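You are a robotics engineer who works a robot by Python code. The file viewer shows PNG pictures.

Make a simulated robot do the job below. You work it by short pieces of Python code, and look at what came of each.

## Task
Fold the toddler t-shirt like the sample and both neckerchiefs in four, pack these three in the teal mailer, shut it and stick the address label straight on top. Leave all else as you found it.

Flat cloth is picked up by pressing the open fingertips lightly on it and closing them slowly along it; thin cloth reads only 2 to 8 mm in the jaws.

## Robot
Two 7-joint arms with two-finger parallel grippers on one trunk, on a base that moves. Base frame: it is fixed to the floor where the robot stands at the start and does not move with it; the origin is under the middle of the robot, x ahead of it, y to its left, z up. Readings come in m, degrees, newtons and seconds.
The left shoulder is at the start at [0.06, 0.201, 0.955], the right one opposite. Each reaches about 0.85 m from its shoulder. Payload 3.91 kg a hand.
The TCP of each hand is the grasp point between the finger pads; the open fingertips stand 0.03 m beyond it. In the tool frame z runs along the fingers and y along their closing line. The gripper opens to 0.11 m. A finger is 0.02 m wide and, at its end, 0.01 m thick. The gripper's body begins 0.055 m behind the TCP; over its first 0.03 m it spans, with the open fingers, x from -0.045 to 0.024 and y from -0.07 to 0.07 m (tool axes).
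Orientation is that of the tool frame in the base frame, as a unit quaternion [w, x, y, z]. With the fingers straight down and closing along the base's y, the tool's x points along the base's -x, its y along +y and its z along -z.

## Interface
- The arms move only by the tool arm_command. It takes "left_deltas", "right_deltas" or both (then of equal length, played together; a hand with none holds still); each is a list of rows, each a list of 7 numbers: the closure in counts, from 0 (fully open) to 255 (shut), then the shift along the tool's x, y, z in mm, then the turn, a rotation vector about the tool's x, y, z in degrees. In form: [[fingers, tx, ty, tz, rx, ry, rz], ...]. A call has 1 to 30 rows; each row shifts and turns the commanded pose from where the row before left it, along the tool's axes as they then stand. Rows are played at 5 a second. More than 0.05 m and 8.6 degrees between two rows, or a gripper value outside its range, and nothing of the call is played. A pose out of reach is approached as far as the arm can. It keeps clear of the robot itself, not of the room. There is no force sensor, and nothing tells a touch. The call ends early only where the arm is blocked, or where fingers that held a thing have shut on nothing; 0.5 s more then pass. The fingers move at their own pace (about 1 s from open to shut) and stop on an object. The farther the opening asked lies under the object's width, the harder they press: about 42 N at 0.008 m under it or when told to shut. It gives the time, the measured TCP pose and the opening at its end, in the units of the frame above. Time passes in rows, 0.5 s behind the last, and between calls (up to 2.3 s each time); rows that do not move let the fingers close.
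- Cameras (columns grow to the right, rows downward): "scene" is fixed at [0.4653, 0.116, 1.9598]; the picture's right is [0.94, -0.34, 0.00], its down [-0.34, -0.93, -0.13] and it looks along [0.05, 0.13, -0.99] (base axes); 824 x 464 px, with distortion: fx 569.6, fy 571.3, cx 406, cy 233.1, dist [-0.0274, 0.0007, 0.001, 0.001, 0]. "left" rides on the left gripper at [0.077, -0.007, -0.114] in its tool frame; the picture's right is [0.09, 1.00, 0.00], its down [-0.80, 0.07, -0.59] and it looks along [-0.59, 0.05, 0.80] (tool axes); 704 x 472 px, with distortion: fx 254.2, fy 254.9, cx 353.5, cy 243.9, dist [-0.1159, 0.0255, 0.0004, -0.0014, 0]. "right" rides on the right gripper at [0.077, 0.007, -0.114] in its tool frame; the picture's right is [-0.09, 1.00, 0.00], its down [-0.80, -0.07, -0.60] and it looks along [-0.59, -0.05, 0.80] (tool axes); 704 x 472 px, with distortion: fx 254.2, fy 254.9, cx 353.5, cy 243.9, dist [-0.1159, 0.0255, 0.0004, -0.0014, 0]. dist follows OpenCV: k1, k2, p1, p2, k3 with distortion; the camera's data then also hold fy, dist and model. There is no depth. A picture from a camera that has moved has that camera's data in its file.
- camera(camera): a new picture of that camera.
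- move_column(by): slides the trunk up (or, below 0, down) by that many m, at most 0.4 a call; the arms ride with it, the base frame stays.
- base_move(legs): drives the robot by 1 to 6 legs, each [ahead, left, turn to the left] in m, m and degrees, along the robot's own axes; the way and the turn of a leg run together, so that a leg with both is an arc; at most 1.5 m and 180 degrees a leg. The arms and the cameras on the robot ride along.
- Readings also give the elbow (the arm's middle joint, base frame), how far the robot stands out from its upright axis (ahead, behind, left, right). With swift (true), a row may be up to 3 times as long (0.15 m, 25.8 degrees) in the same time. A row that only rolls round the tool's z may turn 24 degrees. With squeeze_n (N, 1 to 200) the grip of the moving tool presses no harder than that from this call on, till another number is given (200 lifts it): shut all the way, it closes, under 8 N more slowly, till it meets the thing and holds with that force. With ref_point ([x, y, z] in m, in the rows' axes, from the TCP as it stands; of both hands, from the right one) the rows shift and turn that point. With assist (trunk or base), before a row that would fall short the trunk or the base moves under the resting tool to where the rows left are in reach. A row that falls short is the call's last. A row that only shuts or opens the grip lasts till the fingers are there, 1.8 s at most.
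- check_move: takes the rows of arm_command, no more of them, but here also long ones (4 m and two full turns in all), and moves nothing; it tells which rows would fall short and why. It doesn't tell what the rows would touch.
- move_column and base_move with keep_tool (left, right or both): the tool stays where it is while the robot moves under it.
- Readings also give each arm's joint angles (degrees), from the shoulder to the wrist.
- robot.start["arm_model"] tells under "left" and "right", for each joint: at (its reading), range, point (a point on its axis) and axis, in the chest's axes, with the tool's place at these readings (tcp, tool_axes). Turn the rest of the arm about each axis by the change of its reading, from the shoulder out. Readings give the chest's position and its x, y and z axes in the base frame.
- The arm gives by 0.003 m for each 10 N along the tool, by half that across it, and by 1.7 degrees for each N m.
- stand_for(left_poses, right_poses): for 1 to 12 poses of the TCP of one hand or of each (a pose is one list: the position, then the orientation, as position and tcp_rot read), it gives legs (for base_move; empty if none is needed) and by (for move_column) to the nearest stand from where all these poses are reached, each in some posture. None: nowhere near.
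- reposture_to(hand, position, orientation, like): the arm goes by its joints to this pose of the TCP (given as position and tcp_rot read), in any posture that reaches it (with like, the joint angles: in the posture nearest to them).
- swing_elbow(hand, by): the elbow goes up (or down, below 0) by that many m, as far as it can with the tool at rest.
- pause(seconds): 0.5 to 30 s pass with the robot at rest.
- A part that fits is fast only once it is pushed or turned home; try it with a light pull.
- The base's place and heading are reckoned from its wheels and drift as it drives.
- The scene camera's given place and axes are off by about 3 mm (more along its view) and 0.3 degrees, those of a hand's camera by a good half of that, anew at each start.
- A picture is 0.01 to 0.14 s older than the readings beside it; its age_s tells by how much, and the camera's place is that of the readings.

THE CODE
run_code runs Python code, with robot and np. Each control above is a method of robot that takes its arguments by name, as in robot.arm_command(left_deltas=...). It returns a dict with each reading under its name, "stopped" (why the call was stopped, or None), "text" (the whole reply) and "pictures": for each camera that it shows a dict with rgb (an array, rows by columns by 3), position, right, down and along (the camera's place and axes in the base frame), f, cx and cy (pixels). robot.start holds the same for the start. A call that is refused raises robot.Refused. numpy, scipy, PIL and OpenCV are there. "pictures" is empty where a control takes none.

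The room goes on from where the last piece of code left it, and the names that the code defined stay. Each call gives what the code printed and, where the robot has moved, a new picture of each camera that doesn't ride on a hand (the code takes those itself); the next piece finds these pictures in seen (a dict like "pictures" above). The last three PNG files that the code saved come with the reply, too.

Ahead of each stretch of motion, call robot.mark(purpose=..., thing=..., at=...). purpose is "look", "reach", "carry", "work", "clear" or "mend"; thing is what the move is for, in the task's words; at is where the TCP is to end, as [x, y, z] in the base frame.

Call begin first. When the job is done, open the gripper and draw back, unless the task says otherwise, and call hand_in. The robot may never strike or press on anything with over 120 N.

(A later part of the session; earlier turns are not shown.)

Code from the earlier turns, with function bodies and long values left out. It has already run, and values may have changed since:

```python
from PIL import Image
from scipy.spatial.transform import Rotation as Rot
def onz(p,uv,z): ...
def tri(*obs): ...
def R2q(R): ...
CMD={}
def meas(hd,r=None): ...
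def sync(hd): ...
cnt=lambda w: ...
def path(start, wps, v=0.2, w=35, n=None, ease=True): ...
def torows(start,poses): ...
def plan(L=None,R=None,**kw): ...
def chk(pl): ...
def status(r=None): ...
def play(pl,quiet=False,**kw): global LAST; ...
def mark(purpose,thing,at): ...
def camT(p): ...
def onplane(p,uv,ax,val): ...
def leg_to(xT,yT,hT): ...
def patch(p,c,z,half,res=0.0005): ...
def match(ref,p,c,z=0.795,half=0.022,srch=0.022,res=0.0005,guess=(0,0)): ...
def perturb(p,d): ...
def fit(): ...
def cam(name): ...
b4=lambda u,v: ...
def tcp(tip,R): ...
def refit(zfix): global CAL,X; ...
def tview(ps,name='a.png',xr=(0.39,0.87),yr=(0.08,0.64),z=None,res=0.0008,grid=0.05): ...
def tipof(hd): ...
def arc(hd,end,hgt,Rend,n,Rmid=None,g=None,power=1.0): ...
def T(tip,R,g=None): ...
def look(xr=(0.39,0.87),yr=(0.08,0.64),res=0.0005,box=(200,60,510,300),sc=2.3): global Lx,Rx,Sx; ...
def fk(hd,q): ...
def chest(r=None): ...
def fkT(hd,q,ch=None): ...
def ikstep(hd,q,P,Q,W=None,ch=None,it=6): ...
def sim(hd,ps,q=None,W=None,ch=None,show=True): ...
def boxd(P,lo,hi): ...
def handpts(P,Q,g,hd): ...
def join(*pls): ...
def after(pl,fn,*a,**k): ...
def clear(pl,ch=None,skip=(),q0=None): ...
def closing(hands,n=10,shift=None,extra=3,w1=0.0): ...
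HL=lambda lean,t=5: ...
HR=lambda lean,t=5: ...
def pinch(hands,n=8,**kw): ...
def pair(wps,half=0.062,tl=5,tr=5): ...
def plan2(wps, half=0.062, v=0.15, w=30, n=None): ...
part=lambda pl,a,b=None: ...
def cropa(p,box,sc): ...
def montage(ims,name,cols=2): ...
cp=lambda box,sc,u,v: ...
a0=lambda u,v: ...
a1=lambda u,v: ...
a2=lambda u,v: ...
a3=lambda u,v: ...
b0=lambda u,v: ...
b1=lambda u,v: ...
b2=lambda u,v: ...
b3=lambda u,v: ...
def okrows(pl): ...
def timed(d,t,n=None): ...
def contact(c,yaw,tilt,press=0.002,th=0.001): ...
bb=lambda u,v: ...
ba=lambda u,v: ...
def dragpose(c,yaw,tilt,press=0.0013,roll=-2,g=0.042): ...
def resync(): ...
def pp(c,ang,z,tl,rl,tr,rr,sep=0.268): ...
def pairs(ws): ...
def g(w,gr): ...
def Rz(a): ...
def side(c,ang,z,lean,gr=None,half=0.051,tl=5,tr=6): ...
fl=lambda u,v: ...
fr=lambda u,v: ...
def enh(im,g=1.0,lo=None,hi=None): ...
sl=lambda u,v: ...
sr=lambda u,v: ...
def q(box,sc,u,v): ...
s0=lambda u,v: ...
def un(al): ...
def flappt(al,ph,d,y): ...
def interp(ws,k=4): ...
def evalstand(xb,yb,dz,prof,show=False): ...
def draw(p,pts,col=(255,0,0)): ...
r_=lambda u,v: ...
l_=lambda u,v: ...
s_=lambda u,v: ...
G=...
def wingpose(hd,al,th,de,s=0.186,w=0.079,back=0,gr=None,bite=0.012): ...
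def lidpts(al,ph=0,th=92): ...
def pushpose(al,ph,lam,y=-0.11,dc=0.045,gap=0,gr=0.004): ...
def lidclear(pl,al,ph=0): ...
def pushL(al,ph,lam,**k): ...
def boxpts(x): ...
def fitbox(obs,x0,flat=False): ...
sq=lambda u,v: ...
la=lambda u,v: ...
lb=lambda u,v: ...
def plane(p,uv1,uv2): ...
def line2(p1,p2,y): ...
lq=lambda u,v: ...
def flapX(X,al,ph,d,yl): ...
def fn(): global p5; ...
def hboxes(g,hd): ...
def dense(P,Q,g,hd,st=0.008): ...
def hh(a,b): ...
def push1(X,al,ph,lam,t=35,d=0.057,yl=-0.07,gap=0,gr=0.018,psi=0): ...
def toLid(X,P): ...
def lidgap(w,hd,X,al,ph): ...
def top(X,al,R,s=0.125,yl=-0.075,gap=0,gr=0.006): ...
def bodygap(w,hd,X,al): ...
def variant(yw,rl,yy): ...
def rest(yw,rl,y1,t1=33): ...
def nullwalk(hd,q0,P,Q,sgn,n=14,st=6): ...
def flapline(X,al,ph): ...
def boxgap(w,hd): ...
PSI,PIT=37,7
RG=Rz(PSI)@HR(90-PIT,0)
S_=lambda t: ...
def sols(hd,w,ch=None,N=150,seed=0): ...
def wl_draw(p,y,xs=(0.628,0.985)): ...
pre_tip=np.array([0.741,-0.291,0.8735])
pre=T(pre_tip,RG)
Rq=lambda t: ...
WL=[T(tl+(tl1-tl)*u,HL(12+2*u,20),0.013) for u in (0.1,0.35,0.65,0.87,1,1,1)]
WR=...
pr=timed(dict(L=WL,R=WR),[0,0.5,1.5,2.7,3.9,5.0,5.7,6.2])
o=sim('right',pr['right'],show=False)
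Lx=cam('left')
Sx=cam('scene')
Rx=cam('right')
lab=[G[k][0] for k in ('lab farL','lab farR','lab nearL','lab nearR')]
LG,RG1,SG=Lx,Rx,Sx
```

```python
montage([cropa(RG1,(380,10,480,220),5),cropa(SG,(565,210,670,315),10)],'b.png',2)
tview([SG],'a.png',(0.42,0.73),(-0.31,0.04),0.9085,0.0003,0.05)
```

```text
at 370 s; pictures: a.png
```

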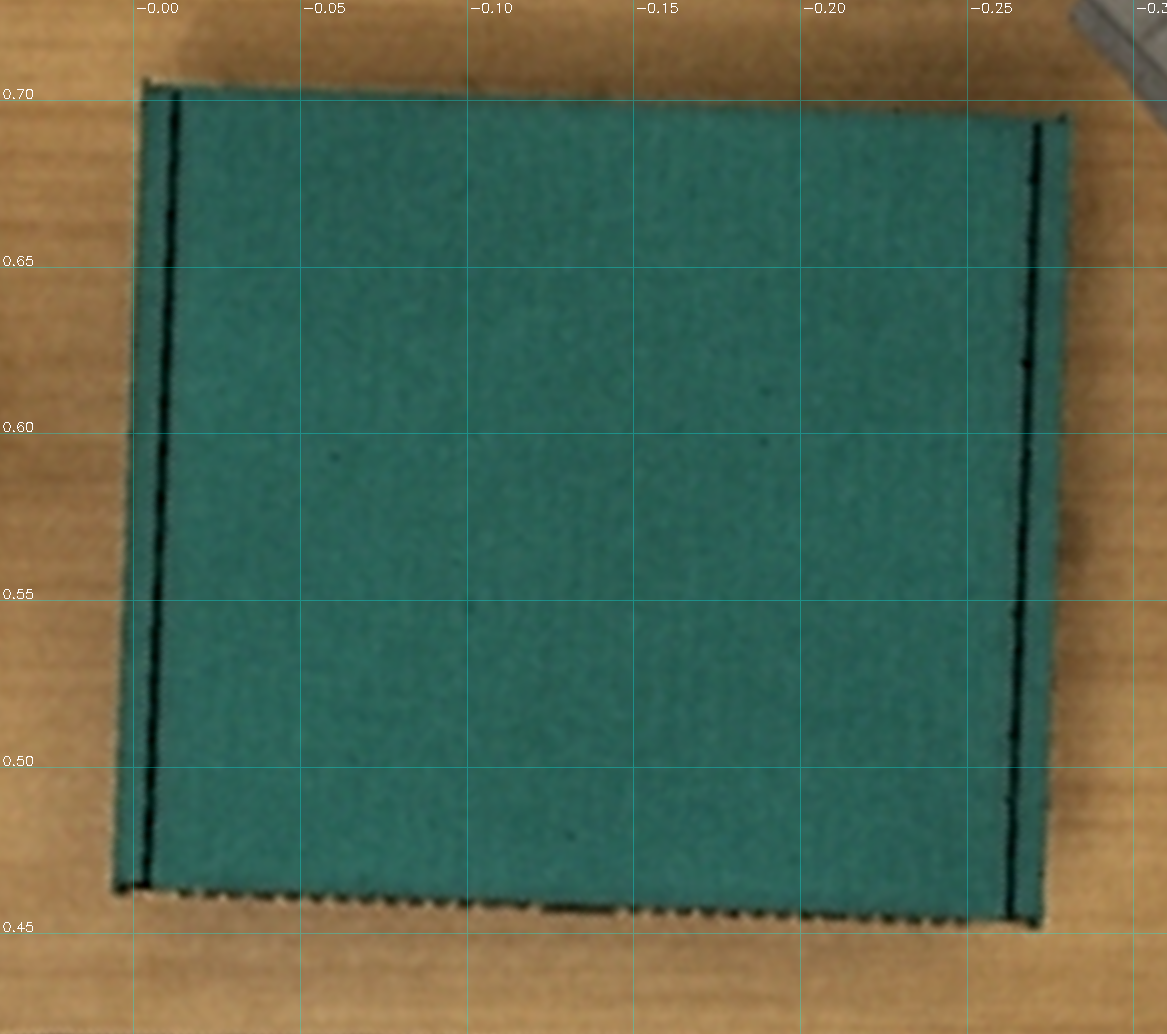

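```python
Image.fromarray(cropa(RG1,(380,10,480,220),5)).save('c.png')
Image.fromarray(cropa(SG,(565,210,670,315),10)).save('d.png')
```

```text
at 370 s; pictures: c.png, d.png
```

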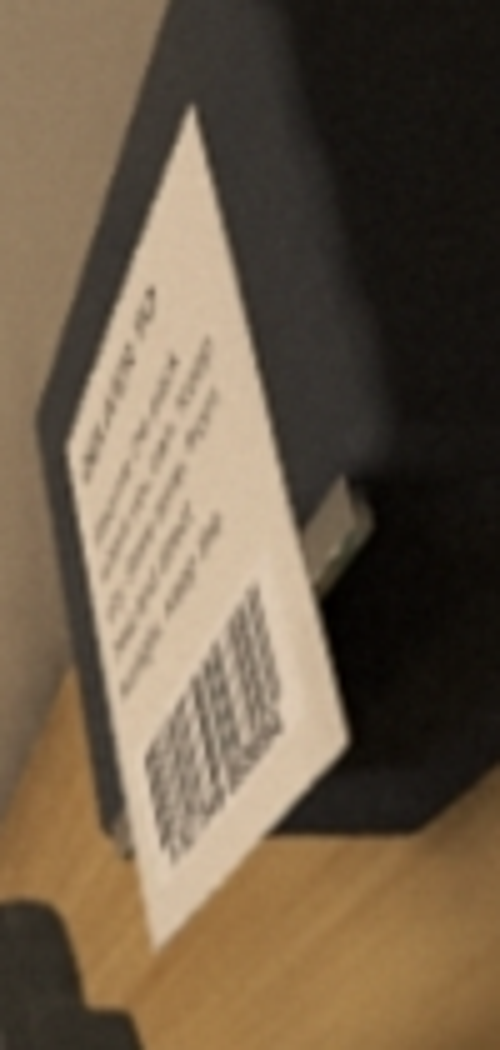

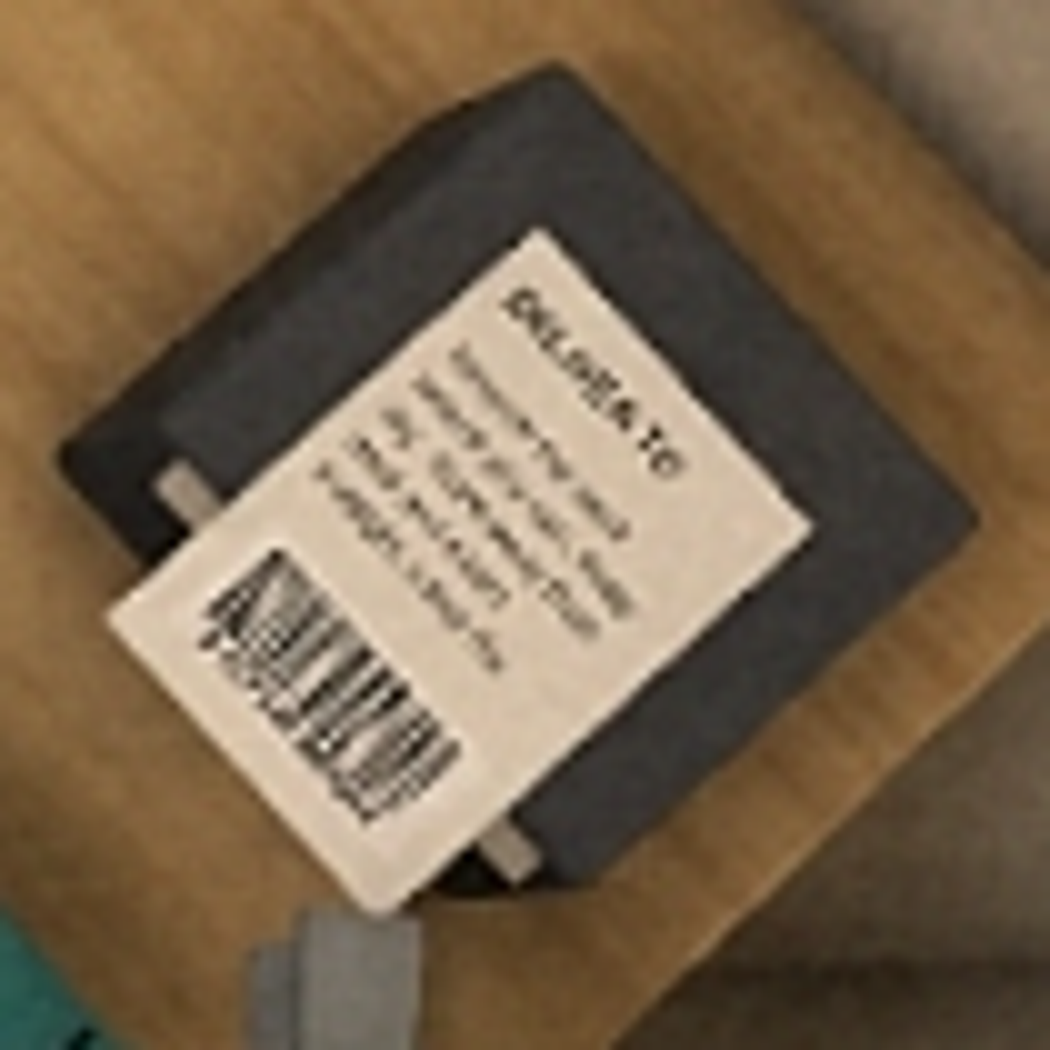

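```python
a_=lambda u,v:(RG1,q((380,10),5,u,v));b_=lambda u,v:(SG,q((565,210),10,u,v))
LB_={'farR':tri(a_(193,100),b_(818,525),r_(250,313)),'farL':tri(a_(65,445),b_(537,225),r_(343,688)),'nearR':tri(a_(351,742),r_(858,268),l_(78,570)),'nearL':tri(a_(154,952),b_(104,615),r_(900,655)),
     'barR near top':tri(a_(357,525),b_(515,886)),'barR far top':tri(a_(344,478),b_(543,860))}
for k,v in LB_.items(): print(k,np.round(v[0],4),np.round(v[1],4))
for k,uv in (('farR',(193,100)),('farL',(65,445)),('nearR',(351,742)),('nearL',(154,952))): print(k,np.round(onz(*a_(*uv),0.875),4))
```

```text
farR [ 0.8713 -0.3044  0.8757] [0.0008 0.0015 0.0021]
farL [ 0.8733 -0.2276  0.8765] [0.0003 0.0023 0.0023]
nearR [ 0.7571 -0.3     0.8733] [0.0012 0.0014 0.0005]
nearL [ 0.759  -0.2239  0.8749] [0.0005 0.0018 0.002 ]
barR near top [ 0.7788 -0.3132  0.8747] [0.0004 0.0004]
barR far top [ 0.7862 -0.3133  0.8748] [0.0003 0.0003]
farR [ 0.8723 -0.3028  0.875 ]
farL [ 0.8772 -0.2234  0.875 ]
nearR [ 0.7552 -0.301   0.875 ]
nearL [ 0.759 -0.223  0.875]
at 370 s; pictures: none, as the robot has not moved
```

```python
pre_tip=np.array([0.742,-0.291,0.8745])
pl=timed(dict(R=[T((0.739,-0.289,0.905),RG,0.026),T(pre_tip,RG,0.024)]),[0,0.8,1.6]);clear(pl);chk(pl)
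print([boxgap(w,'right') for w in pl['right']])
play(pl)
Rx=cam('right');Sx=cam('scene')
lab=[LB_[k][0]*[1,1,0]+[0,0,0.875] for k in ('farL','farR','nearL','nearR')]
Image.fromarray(cropa(dict(rgb=draw(Rx,lab)),(240,20,480,280),4.5)).save('b.png')
```

```text
right end q [ 65.  75.  34.  54.  46.  61. 138.] elbow [ 0.3305 -0.3456  1.1013] max elbow y -0.346 wrist [ 0.5557 -0.4314  0.9032] err 0.0000
    {'bodyZ': (15, 8), 'tipZ': (50, 8), 'stub': (32, 8), 'block': (35, 8), 'box': (15, 0)}
    arms apart 207 8
rows [9] every row is in reach
[(15, 59, 74, 37), (17, 52, 66, 35), (18, 46, 57, 34), (20, 42, 49, 33), (21, 39, 41, 33), (22, 37, 33, 32), (23, 36, 25, 32), (23, 35, 19, 32), (23, 35, 16, 32)]
left T [0.523  0.0605 1.0359] err mm [-0.2  0.2 -1.5] rot 0.3 w 0.0131 elbow [0.3487 0.3383 1.422 ] q [-39.4, 36.9, 3.2, 108.7, -24.0, 26.0, -32.3]
right T [ 0.7185 -0.3093  0.8778] err mm [ 0.3 -0.4 -0.4] rot 0.2 w 0.024 elbow [ 0.3298 -0.3431  1.103 ] q [64.8, 75.4, 33.6, 53.9, 46.1, 61.4, 138.0]
t 372.0 stopped None base [0.0616, 0.2016, 22.3] chest [0.0618, 0.2021, 1.1239]
at 372 s; pictures: scene, b.png
```

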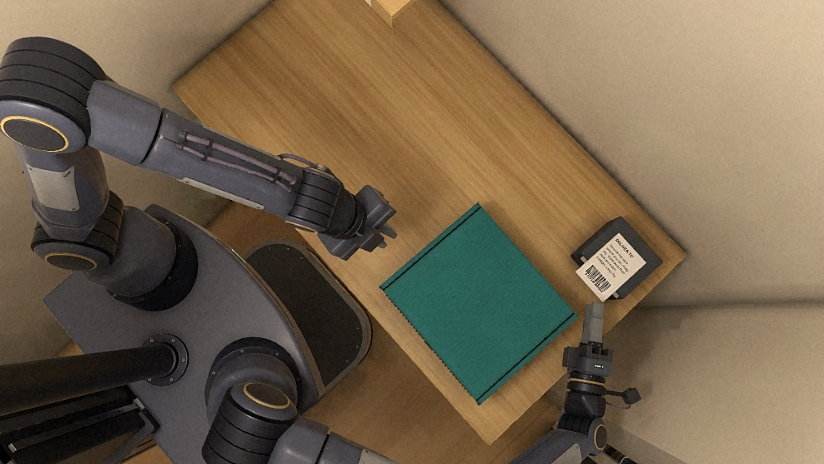

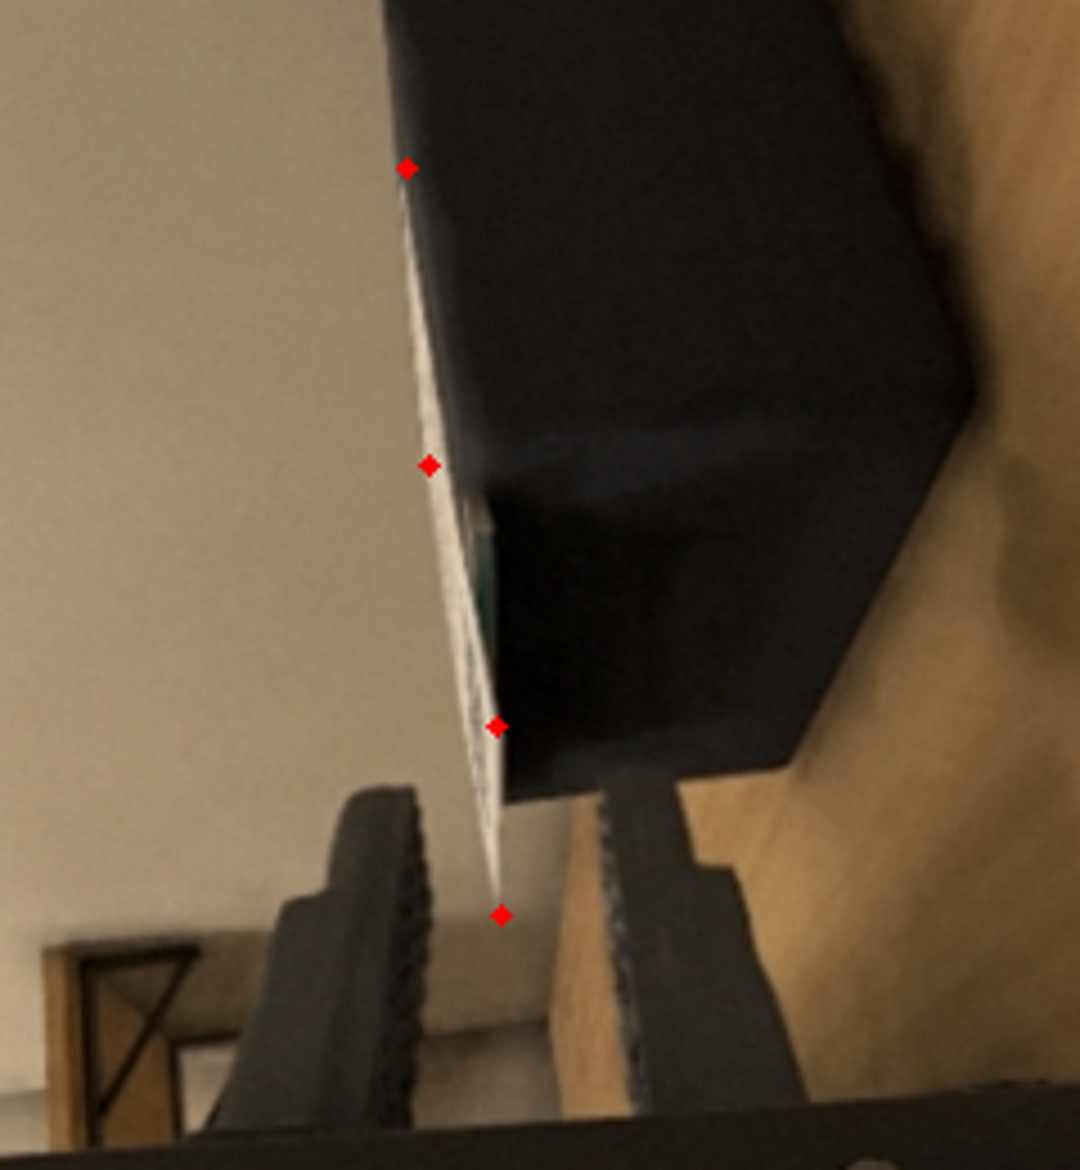

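```python
resync()
RG2=Rz(PSI)@HR(86,0);grasp=np.array([0.770,-0.283,0.8742])
pl=timed(dict(R=[T((0.757,-0.287,0.8745),Rz(PSI)@HR(84.8,0),0.018),T(grasp,RG2,0.012)]),[0,0.6,1.3])
print([boxgap(w,'right') for w in pl['right']]);clear(pl)
mark('reach','address label',tcp(grasp,RG2))
play(pl)
Rx=cam('right');Sx=cam('scene')
montage([cropa(Rx,(290,90,420,260),6),cropa(Sx,(570,260,630,340),12.75)],'b.png',2)
```

```text
[(22, 32, 15, 32), (21, 27, 14, 34), (20, 22, 14, 35), (18, 18, 13, 36), (17, 14, 12, 37), (16, 10, 12, 39), (15, 8, 11, 39), (15, 6, 11, 40)]
right end q [ 61.  80.  34.  47.  47.  63. 140.] elbow [ 0.3524 -0.3323  1.08  ] max elbow y -0.332 wrist [ 0.5828 -0.4241  0.8907] err 0.0000
    {'bodyZ': (10, 7), 'tipZ': (49, 0), 'stub': (32, 0), 'block': (6, 7), 'box': (16, 7)}
    arms apart 207 7
left T [0.523  0.0604 1.0359] err mm [-0.  -0.1  0. ] rot 0.3 w 0.0131 elbow [0.3487 0.3383 1.422 ] q [-39.4, 36.9, 3.2, 108.7, -24.0, 26.0, -32.3]
right T [ 0.7461 -0.3008  0.8766] err mm [-0.   0.2  0.3] rot 0.5 w 0.0122 elbow [ 0.3496 -0.3317  1.084 ] q [61.2, 79.1, 34.3, 47.8, 47.0, 62.4, 139.5]
t 374.0 stopped None base [0.0616, 0.2015, 22.3] chest [0.0619, 0.2021, 1.1239]
at 374 s; pictures: scene, b.png
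```

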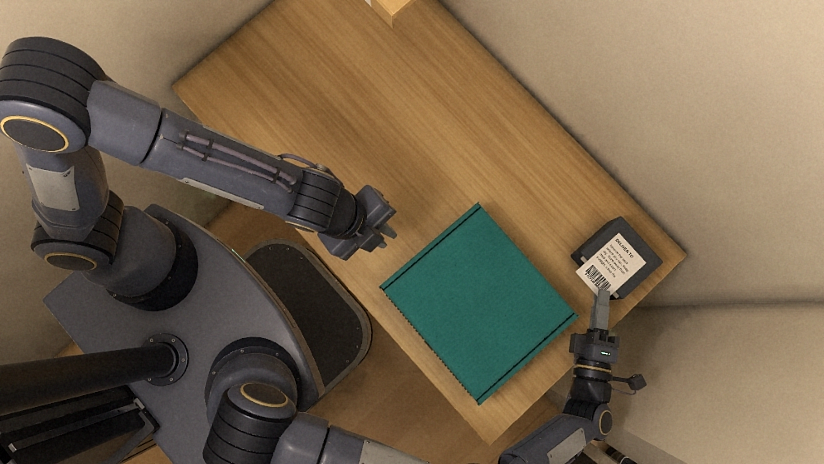

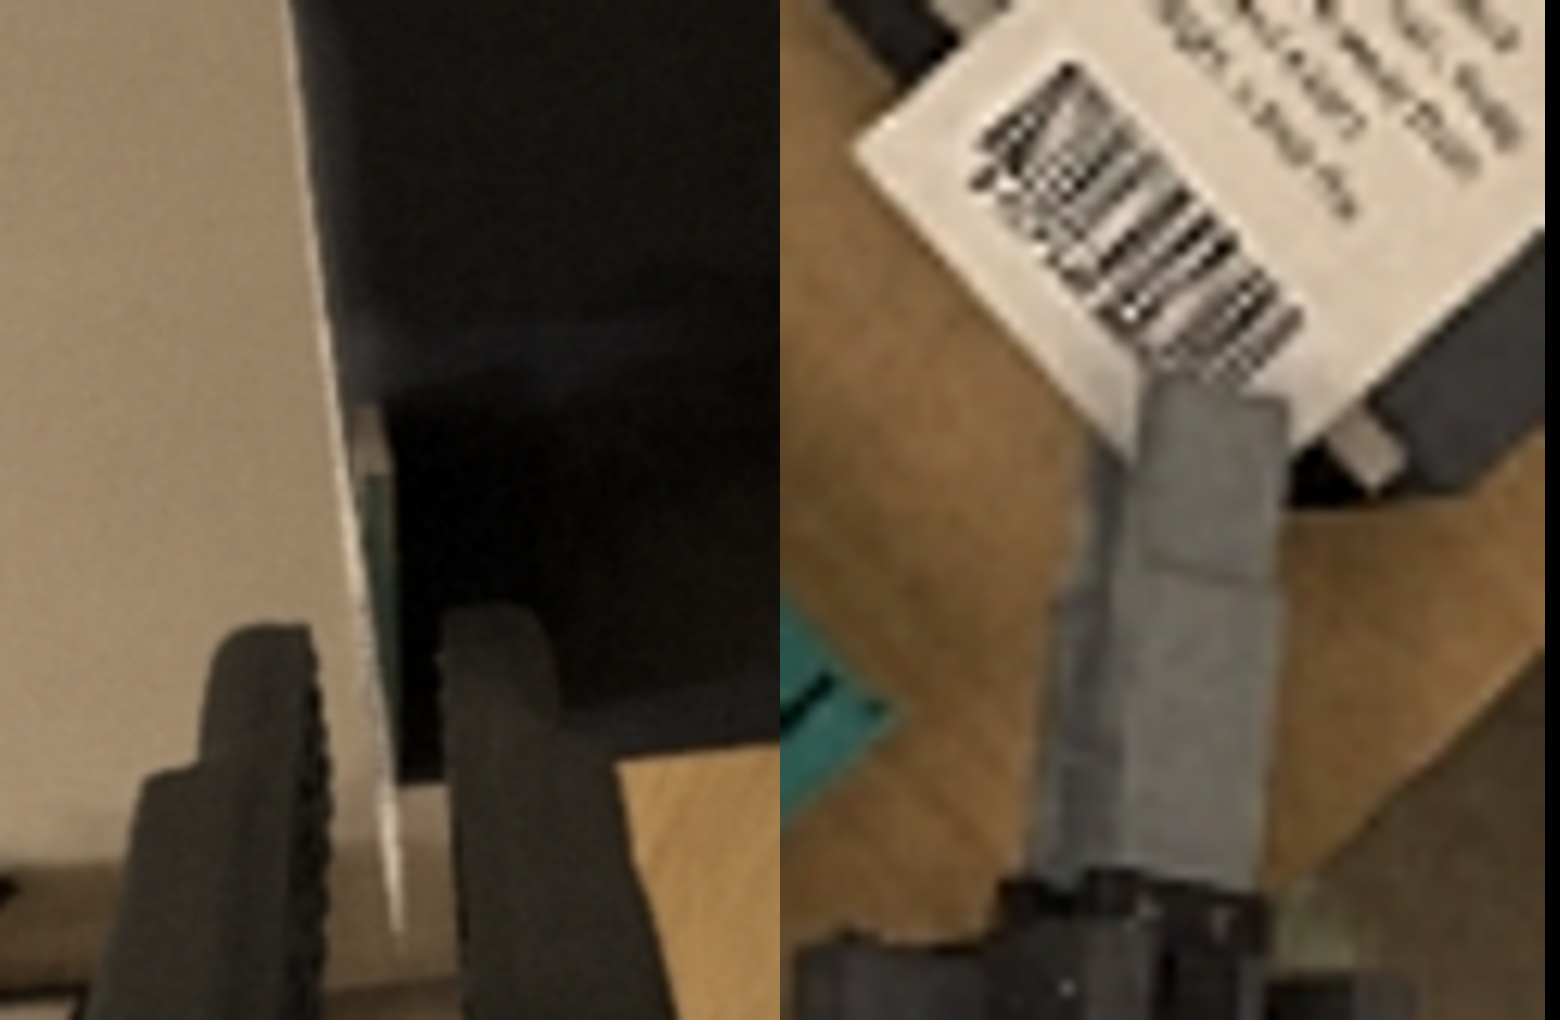

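```python
mark('work','address label',tcp(grasp+[0,0,0.015],RG2))
pl={'right':[(CMD['right'][0],CMD['right'][1],0.0)]*4}
try:
    r=play(pl,squeeze_n=25)
except RuntimeError as e: print(e)
Rx=cam('right');Sx=cam('scene');RH,SH_=Rx,Sx
montage([cropa(Rx,(290,20,420,260),4.25),cropa(Sx,(560,205,675,320),8.87)],'b.png',2)
```

```text
left T [0.523  0.0605 1.0359] err mm [0. 0. 0.] rot 0.3 w 0.0131 elbow [0.3487 0.3383 1.422 ] q [-39.4, 36.9, 3.2, 108.6, -24.0, 26.0, -32.3]
right T [ 0.7463 -0.3013  0.8786] err mm [ 0.2 -0.3  2.3] rot 0.5 w 0.0003 elbow [ 0.3509 -0.3311  1.082 ] q [61.1, 79.5, 34.5, 47.0, 47.0, 63.4, 139.3]
t 375.4 stopped None base [0.0616, 0.2015, 22.3] chest [0.0616, 0.2022, 1.1239]
at 375 s; pictures: scene
```

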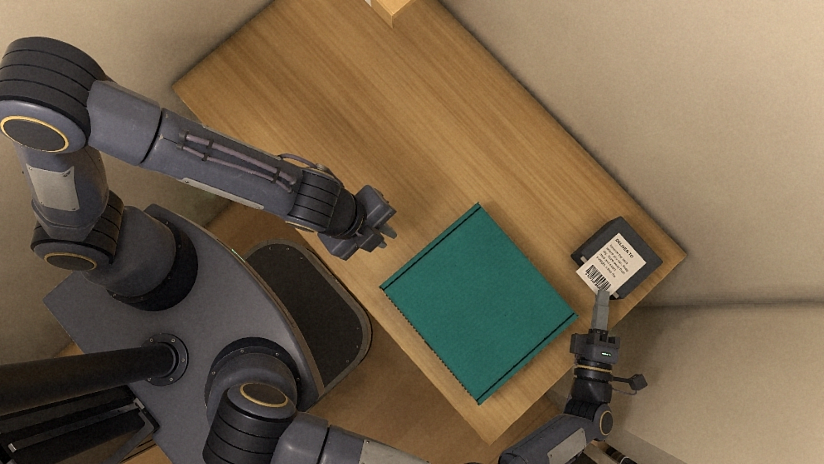

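```python
pl=timed(dict(R=[T(grasp+[-0.001,0,0.008],RG2,0.0),T(grasp+[-0.003,0,0.02],Rz(PSI)@HR(84,0),0.0)]),[0,0.8,1.6])
try: play(pl)
except RuntimeError as e: print(e)
Rx=cam('right');Sx=cam('scene');Lx=cam('left')
montage([cropa(RH,(290,20,420,260),3.5),cropa(Rx,(290,20,420,260),3.5)],'b.png',2)
montage([cropa(Sx,(560,205,675,320),7),cropa(Lx,(400,180,515,295),7)],'a.png',2)
```

```text
left T [0.523  0.0604 1.0359] err mm [-0.  -0.1  0. ] rot 0.3 w 0.0131 elbow [0.3496 0.338  1.423 ] q [-39.4, 37.0, 3.1, 108.7, -24.1, 25.8, -32.3]
right T [ 0.743  -0.3012  0.8974] err mm [-0.2 -0.2  0.1] rot 0.1 w 0.0003 elbow [ 0.3429 -0.3376  1.107 ] q [62.3, 75.2, 35.5, 52.2, 45.3, 59.9, 140.8]
t 377.6 stopped None base [0.0616, 0.2016, 22.3] chest [0.0619, 0.2021, 1.1247]
at 378 s; pictures: scene, b.png, a.png
```

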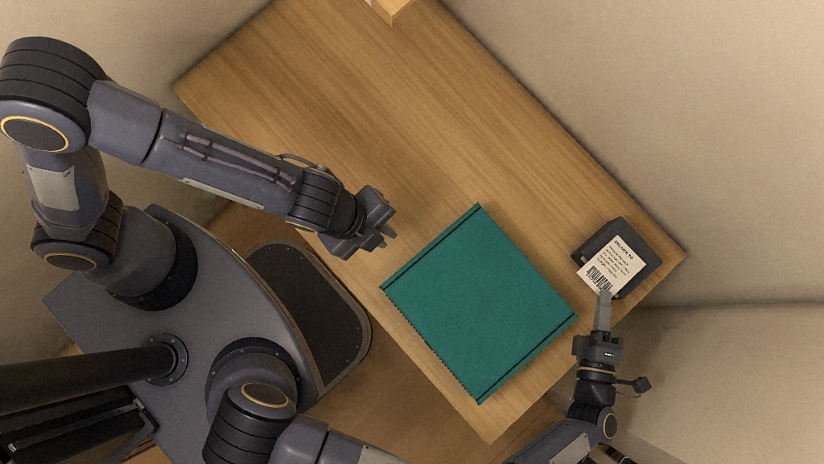

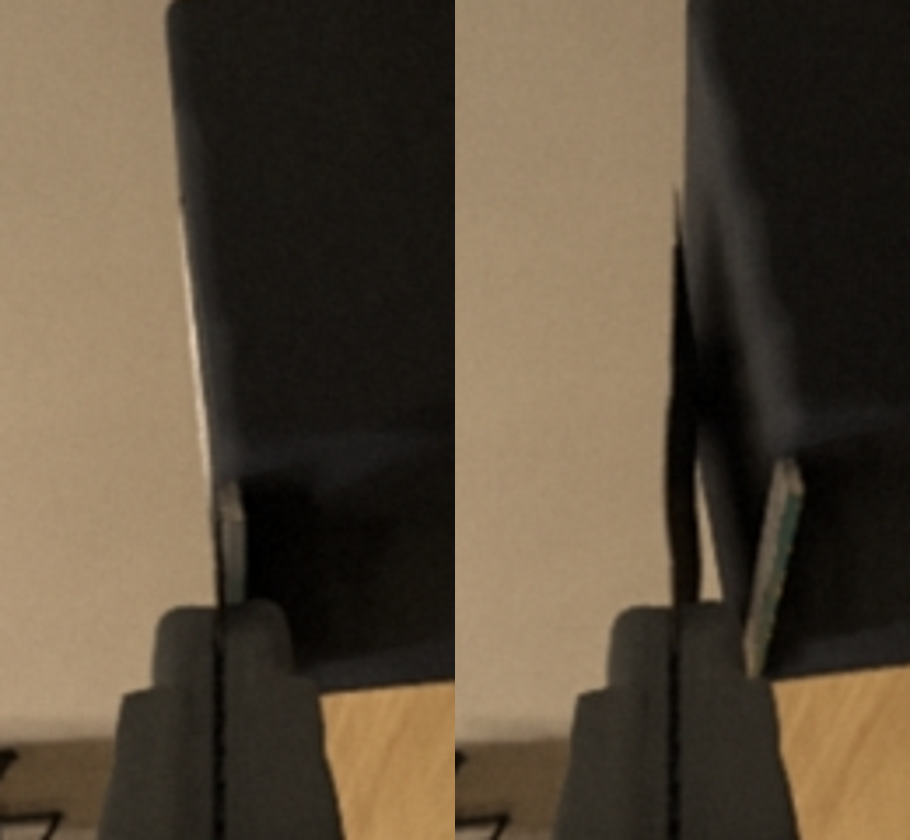

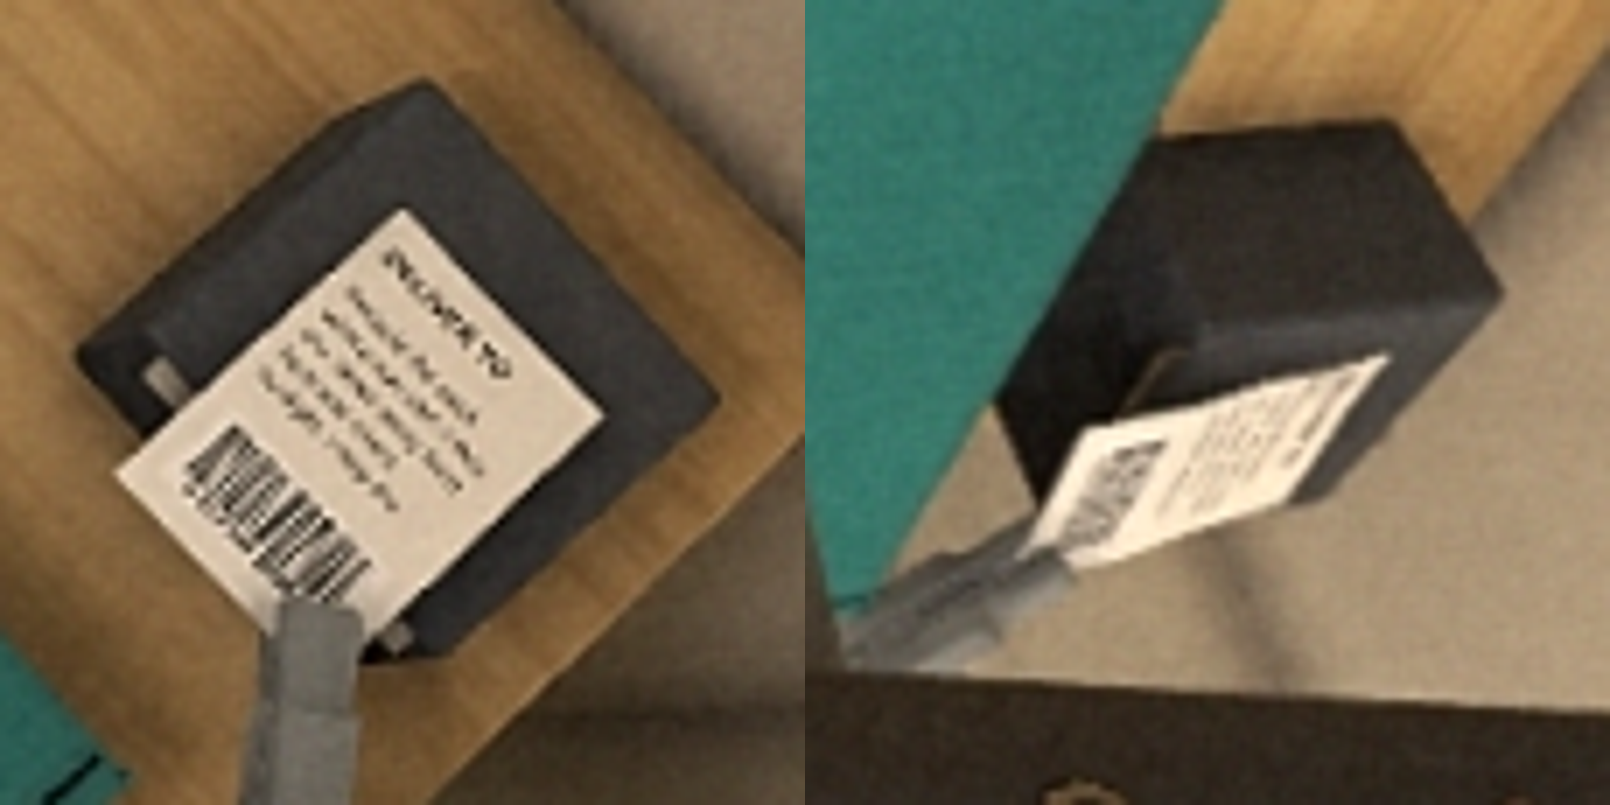

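```python
s2=lambda u,v:(Sx,q((560,205),7,u,v));l2=lambda u,v:(Lx,q((400,180),7,u-805,v))
for k,a,b in (('farL',(403,207),(1392,354)),('farR',(606,416),(1286,503)),('nearL',(113,472),(1087,427))):
    print(k,tri(s2(*a),l2(*b)))
print('farR by right cam',tri(s2(606,416),(Rx,q((290,20),3.5,677-455,185))))
print('block',onz(*s2(430,76),0.874),onz(*s2(722,400),0.874))
```

```text
farL (array([ 0.8675, -0.2282,  0.875 ]), array([0.0005, 0.0005]))
farR (array([ 0.8655, -0.3048,  0.881 ]), array([0.0007, 0.0007]))
nearL (array([ 0.7545, -0.2239,  0.8862]), array([0.0006, 0.0006]))
farR by right cam (array([ 0.8643, -0.3046,  0.8815]), array([0.0005, 0.0005]))
block [ 0.899  -0.2081  0.874 ] [ 0.8941 -0.3253  0.874 ]
at 378 s; pictures: none, as the robot has not moved
```

```python
YB=-2.1;LC_=np.array([0.5786,-0.138]);ZL=0.908
RF=Rz(PSI)@HR(90,0)
def RLab(be,roll=0,yaw=0):
    return Rz(YB+yaw)@Rot.from_euler('y',be,degrees=True).as_matrix()@Rot.from_euler('x',roll,degrees=True).as_matrix()@Rz(1.9)@RF
tipF=LC_-np.array([0.045,0.019])
hov=np.array([tipF[0]+0.012,tipF[1],ZL+0.085])
WR=[T((0.762,-0.282,0.94),RLab(7,-2),0.0),T((0.735,-0.262,0.995),RLab(12,0),0.0),T((0.66,-0.212,1.015),RLab(21,1),0.0),T((0.585,-0.172,1.008),RLab(28,2),0.0),T(hov,RLab(31,2),0.0)]
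tl=tipof('left');tl1=np.array([0.615,-0.02,0.995])
WL=[T(tl+(tl1-tl)*u,HL(14-10*u,20),0.013) for u in (0.03,0.15,0.5,0.85,1)]
pc=timed(dict(L=WL,R=WR),[0,0.8,1.7,2.8,3.8,4.7]);clear(pc);chk(pc)
print([boxgap(w,'right') for w in pc['right']][::2],[round(1000*hh(a,b)) for a,b in zip(pc['left'],pc['right'])][::4])
o=sim('right',pc['right'],show=False);print(np.round([x[0] for x in o][::4]))
```

```text
left end q [-31.  57.  11.  75. -16.  47. -43.] elbow [0.435  0.2894 1.3487] max elbow y 0.335 wrist [0.5995 0.0604 1.2153] err 0.0000
    {}
right end q [ 86.  30.  39. 120.  58.  45. 144.] elbow [ 0.2045 -0.2981  1.3402] max elbow y -0.298 wrist [ 0.3809 -0.2986  1.0828] err 0.0000
    {'bodyZ': (39, 0), 'stub': (40, 0), 'block': (21, 0), 'box': (18, 2)}
    arms apart 131 23
rows [25, 25] every row is in reach
[(16, 21, 40, 40), (17, 42, 62, 40), (31, 65, 86, 42), (27, 95, 115, 50), (38, 119, 137, 61), (50, 138, 151, 77), (57, 161, 162, 97), (60, 182, 167, 121), (61, 204, 169, 150), (61, 227, 168, 178), (58, 244, 166, 198), (53, 257, 161, 213), (50, 262, 157, 220)] [370, 356, 318, 252, 176, 138, 131]
[[ 62.  74.  35.  53.  45.  60. 142.]
 [ 63.  67.  36.  60.  47.  57. 146.]
 [ 66.  56.  37.  74.  50.  53. 150.]
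 [ 72.  45.  38.  90.  53.  48. 150.]
 [ 78.  37.  40. 106.  56.  45. 148.]
 [ 83.  31.  40. 116.  58.  45. 146.]
 [ 86.  30.  39. 120.  58.  45. 144.]]
at 378 s; pictures: scene
```

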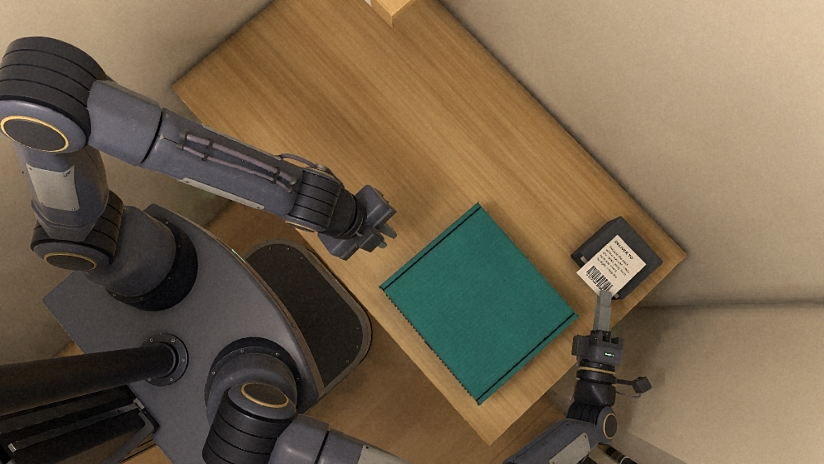

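```python
mark('carry','address label',tcp(hov,RLab(31,2)))
play(part(pc,0,9))
Rx=cam('right');Sx=cam('scene');Lx=cam('left')
montage([cropa(Rx,(290,20,450,260),3.5),cropa(Sx,(560,205,680,325),7)],'b.png',2)
montage([cropa(Lx,(380,180,540,300),7)],'a.png',1)
```

```text
left T [0.5361 0.0495 1.0344] err mm [-0.3 -0.6  0.3] rot 0.3 w 0.0131 elbow [0.3635 0.3323 1.414 ] q [-37.5, 39.6, 5.0, 104.4, -22.7, 28.3, -34.2]
right T [ 0.7116 -0.2804  0.9995] err mm [-0.3 -0.   0. ] rot 0.3 w 0.0003 elbow [ 0.3033 -0.3419  1.216 ] q [66.2, 55.7, 36.3, 73.8, 50.6, 53.5, 149.5]
t 379.8 stopped None base [0.0616, 0.2016, 22.3] chest [0.0618, 0.2021, 1.1247]
at 380 s; pictures: scene, b.png, a.png
```

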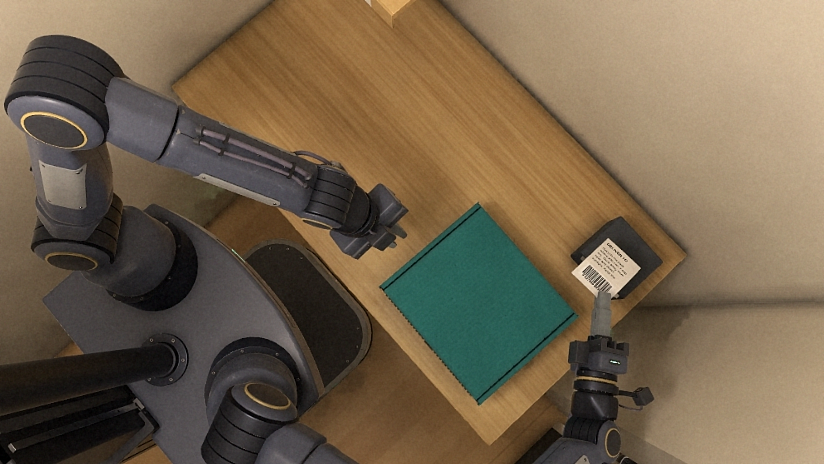

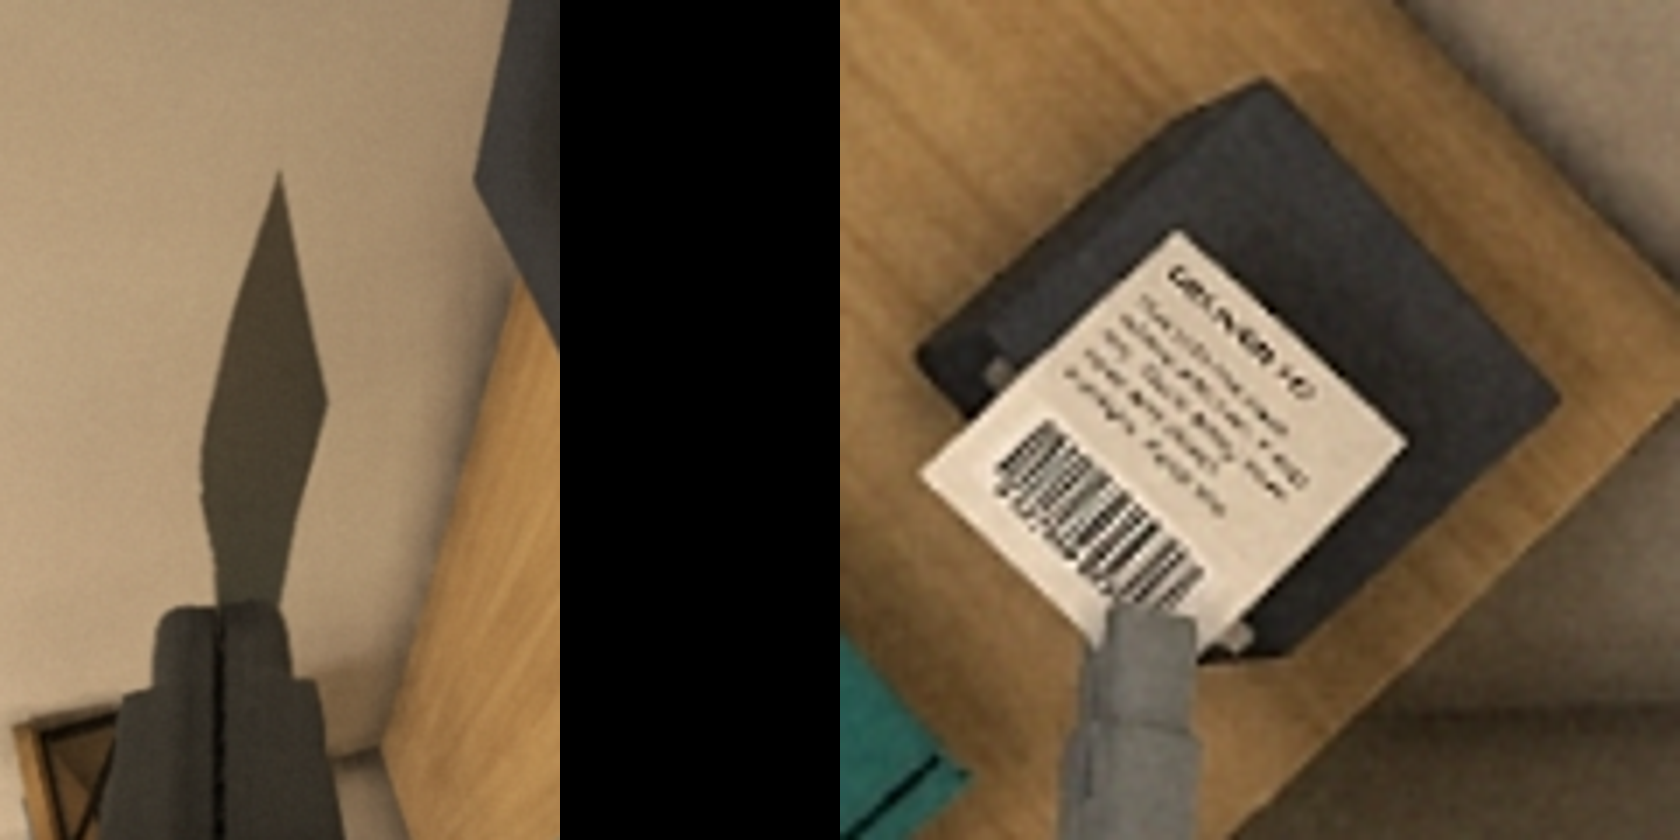

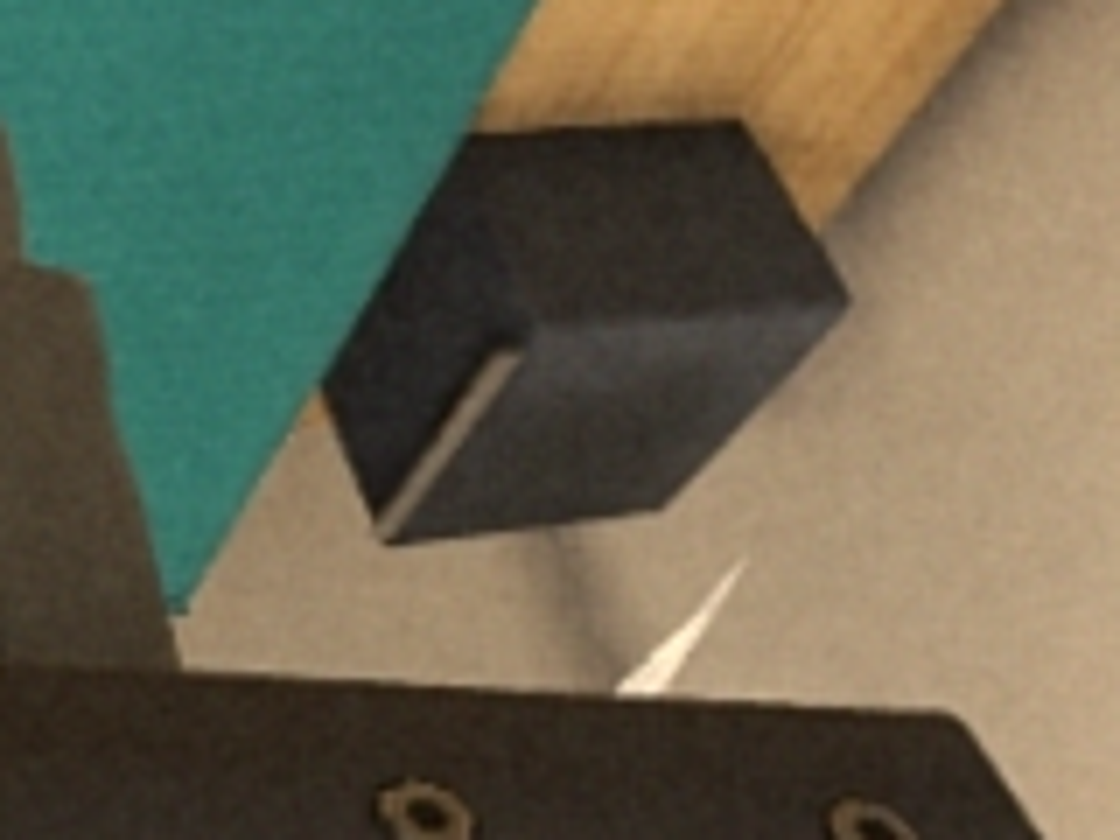

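```python
s2=lambda u,v:(Sx,q((560,205),7,u-840,v));r2=lambda u,v:(Rx,q((290,20),3.5,u,v))
Pm,Rm=meas('right');tip=Pm+0.03*Rm[:,2];print('tip',tip)
Rl0=Rm@RF.T@Rz(-1.9)   # label frame at the grip
for k,a,b in (('farL',(1176,228),(328,402)),('farR',(1410,442),(279,170))):
    X,e=tri(s2(*a),r2(*b));print(k,np.round(X,4),np.round(e,4),'in label frame',np.round((X-tip)@Rl0,4))
print('nearL',[np.round(onz(*s2(917,472),z),4) for z in (0.98,0.99,1.0)])
```

```text
tip [ 0.7351 -0.2624  0.9947]
farL [ 0.8258 -0.2106  0.945 ] [0.0007 0.0007] in label frame [ 0.0971  0.0549 -0.0306]
farR [ 0.8257 -0.2866  0.9574] [0.0002 0.0002] in label frame [ 0.0971 -0.021  -0.0175]
nearL [array([ 0.7231, -0.2045,  0.98  ]), array([ 0.7205, -0.2031,  0.99  ]), array([ 0.718 , -0.2017,  1.    ])]
at 380 s; pictures: none, as the robot has not moved
```

```python
hov=np.array([0.557,-0.158,0.986])
WR=[T((0.68,-0.225,1.013),RLab(18,4),0.0),T((0.60,-0.18,1.008),RLab(24,8),0.0),T(hov,RLab(26,9),0.0)]
tl=tipof('left');tl1=np.array([0.63,-0.03,0.975])
WL=[T(tl+(tl1-tl)*u,HL(12-10*u,20),0.013) for u in (0.3,0.75,1)]
pc=timed(dict(L=WL,R=WR),[0,1.0,2.1,3.1]);clear(pc);chk(pc)
print([boxgap(w,'right')[0] for w in pc['right']],[round(1000*hh(a,b)) for a,b in zip(pc['left'],pc['right'])][::4])
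mark('carry','address label',tcp(hov,RLab(26,9)))
play(pc)
Rx=cam('right');Sx=cam('scene');Lx=cam('left')
montage([cropa(Rx,(290,20,490,260),3.5),cropa(Sx,(420,245,540,365),7)],'b.png',2)
montage([cropa(Lx,(230,100,480,300),5)],'a.png',1)
```

```text
left end q [-30.  62.  12.  69. -16.  49. -45.] elbow [0.4516 0.2776 1.3244] max elbow y 0.329 wrist [0.6222 0.0504 1.1957] err 0.0000
    {}
right end q [ 88.  39.  40. 119.  64.  46. 136.] elbow [ 0.1991 -0.327   1.2998] max elbow y -0.323 wrist [ 0.3773 -0.2973  1.0455] err 0.0000
    {'box': (28, 16)}
    arms apart 127 16
rows [17, 17] every row is in reach
[41, 46, 49, 52, 52, 51, 50, 50, 50, 49, 49, 47, 44, 40, 35, 31, 28] [310, 252, 176, 135, 127]
left T [ 0.6288 -0.0204  1.004 ] err mm [-0.2 -0.7  0.8] rot 0.4 w 0.0131 elbow [0.4504 0.2806 1.326 ] q [-29.9, 62.1, 12.4, 68.8, -15.9, 49.2, -44.9]
right T [ 0.5338 -0.1759  0.9938] err mm [-0.3 -0.2  0.2] rot 0.1 w 0.0003 elbow [ 0.1966 -0.3254  1.301 ] q [88.5, 38.9, 40.8, 119.4, 62.9, 45.6, 136.5]
t 383.4 stopped None base [0.0616, 0.2015, 22.3] chest [0.0618, 0.2019, 1.1258]
at 383 s; pictures: scene, b.png, a.png
```

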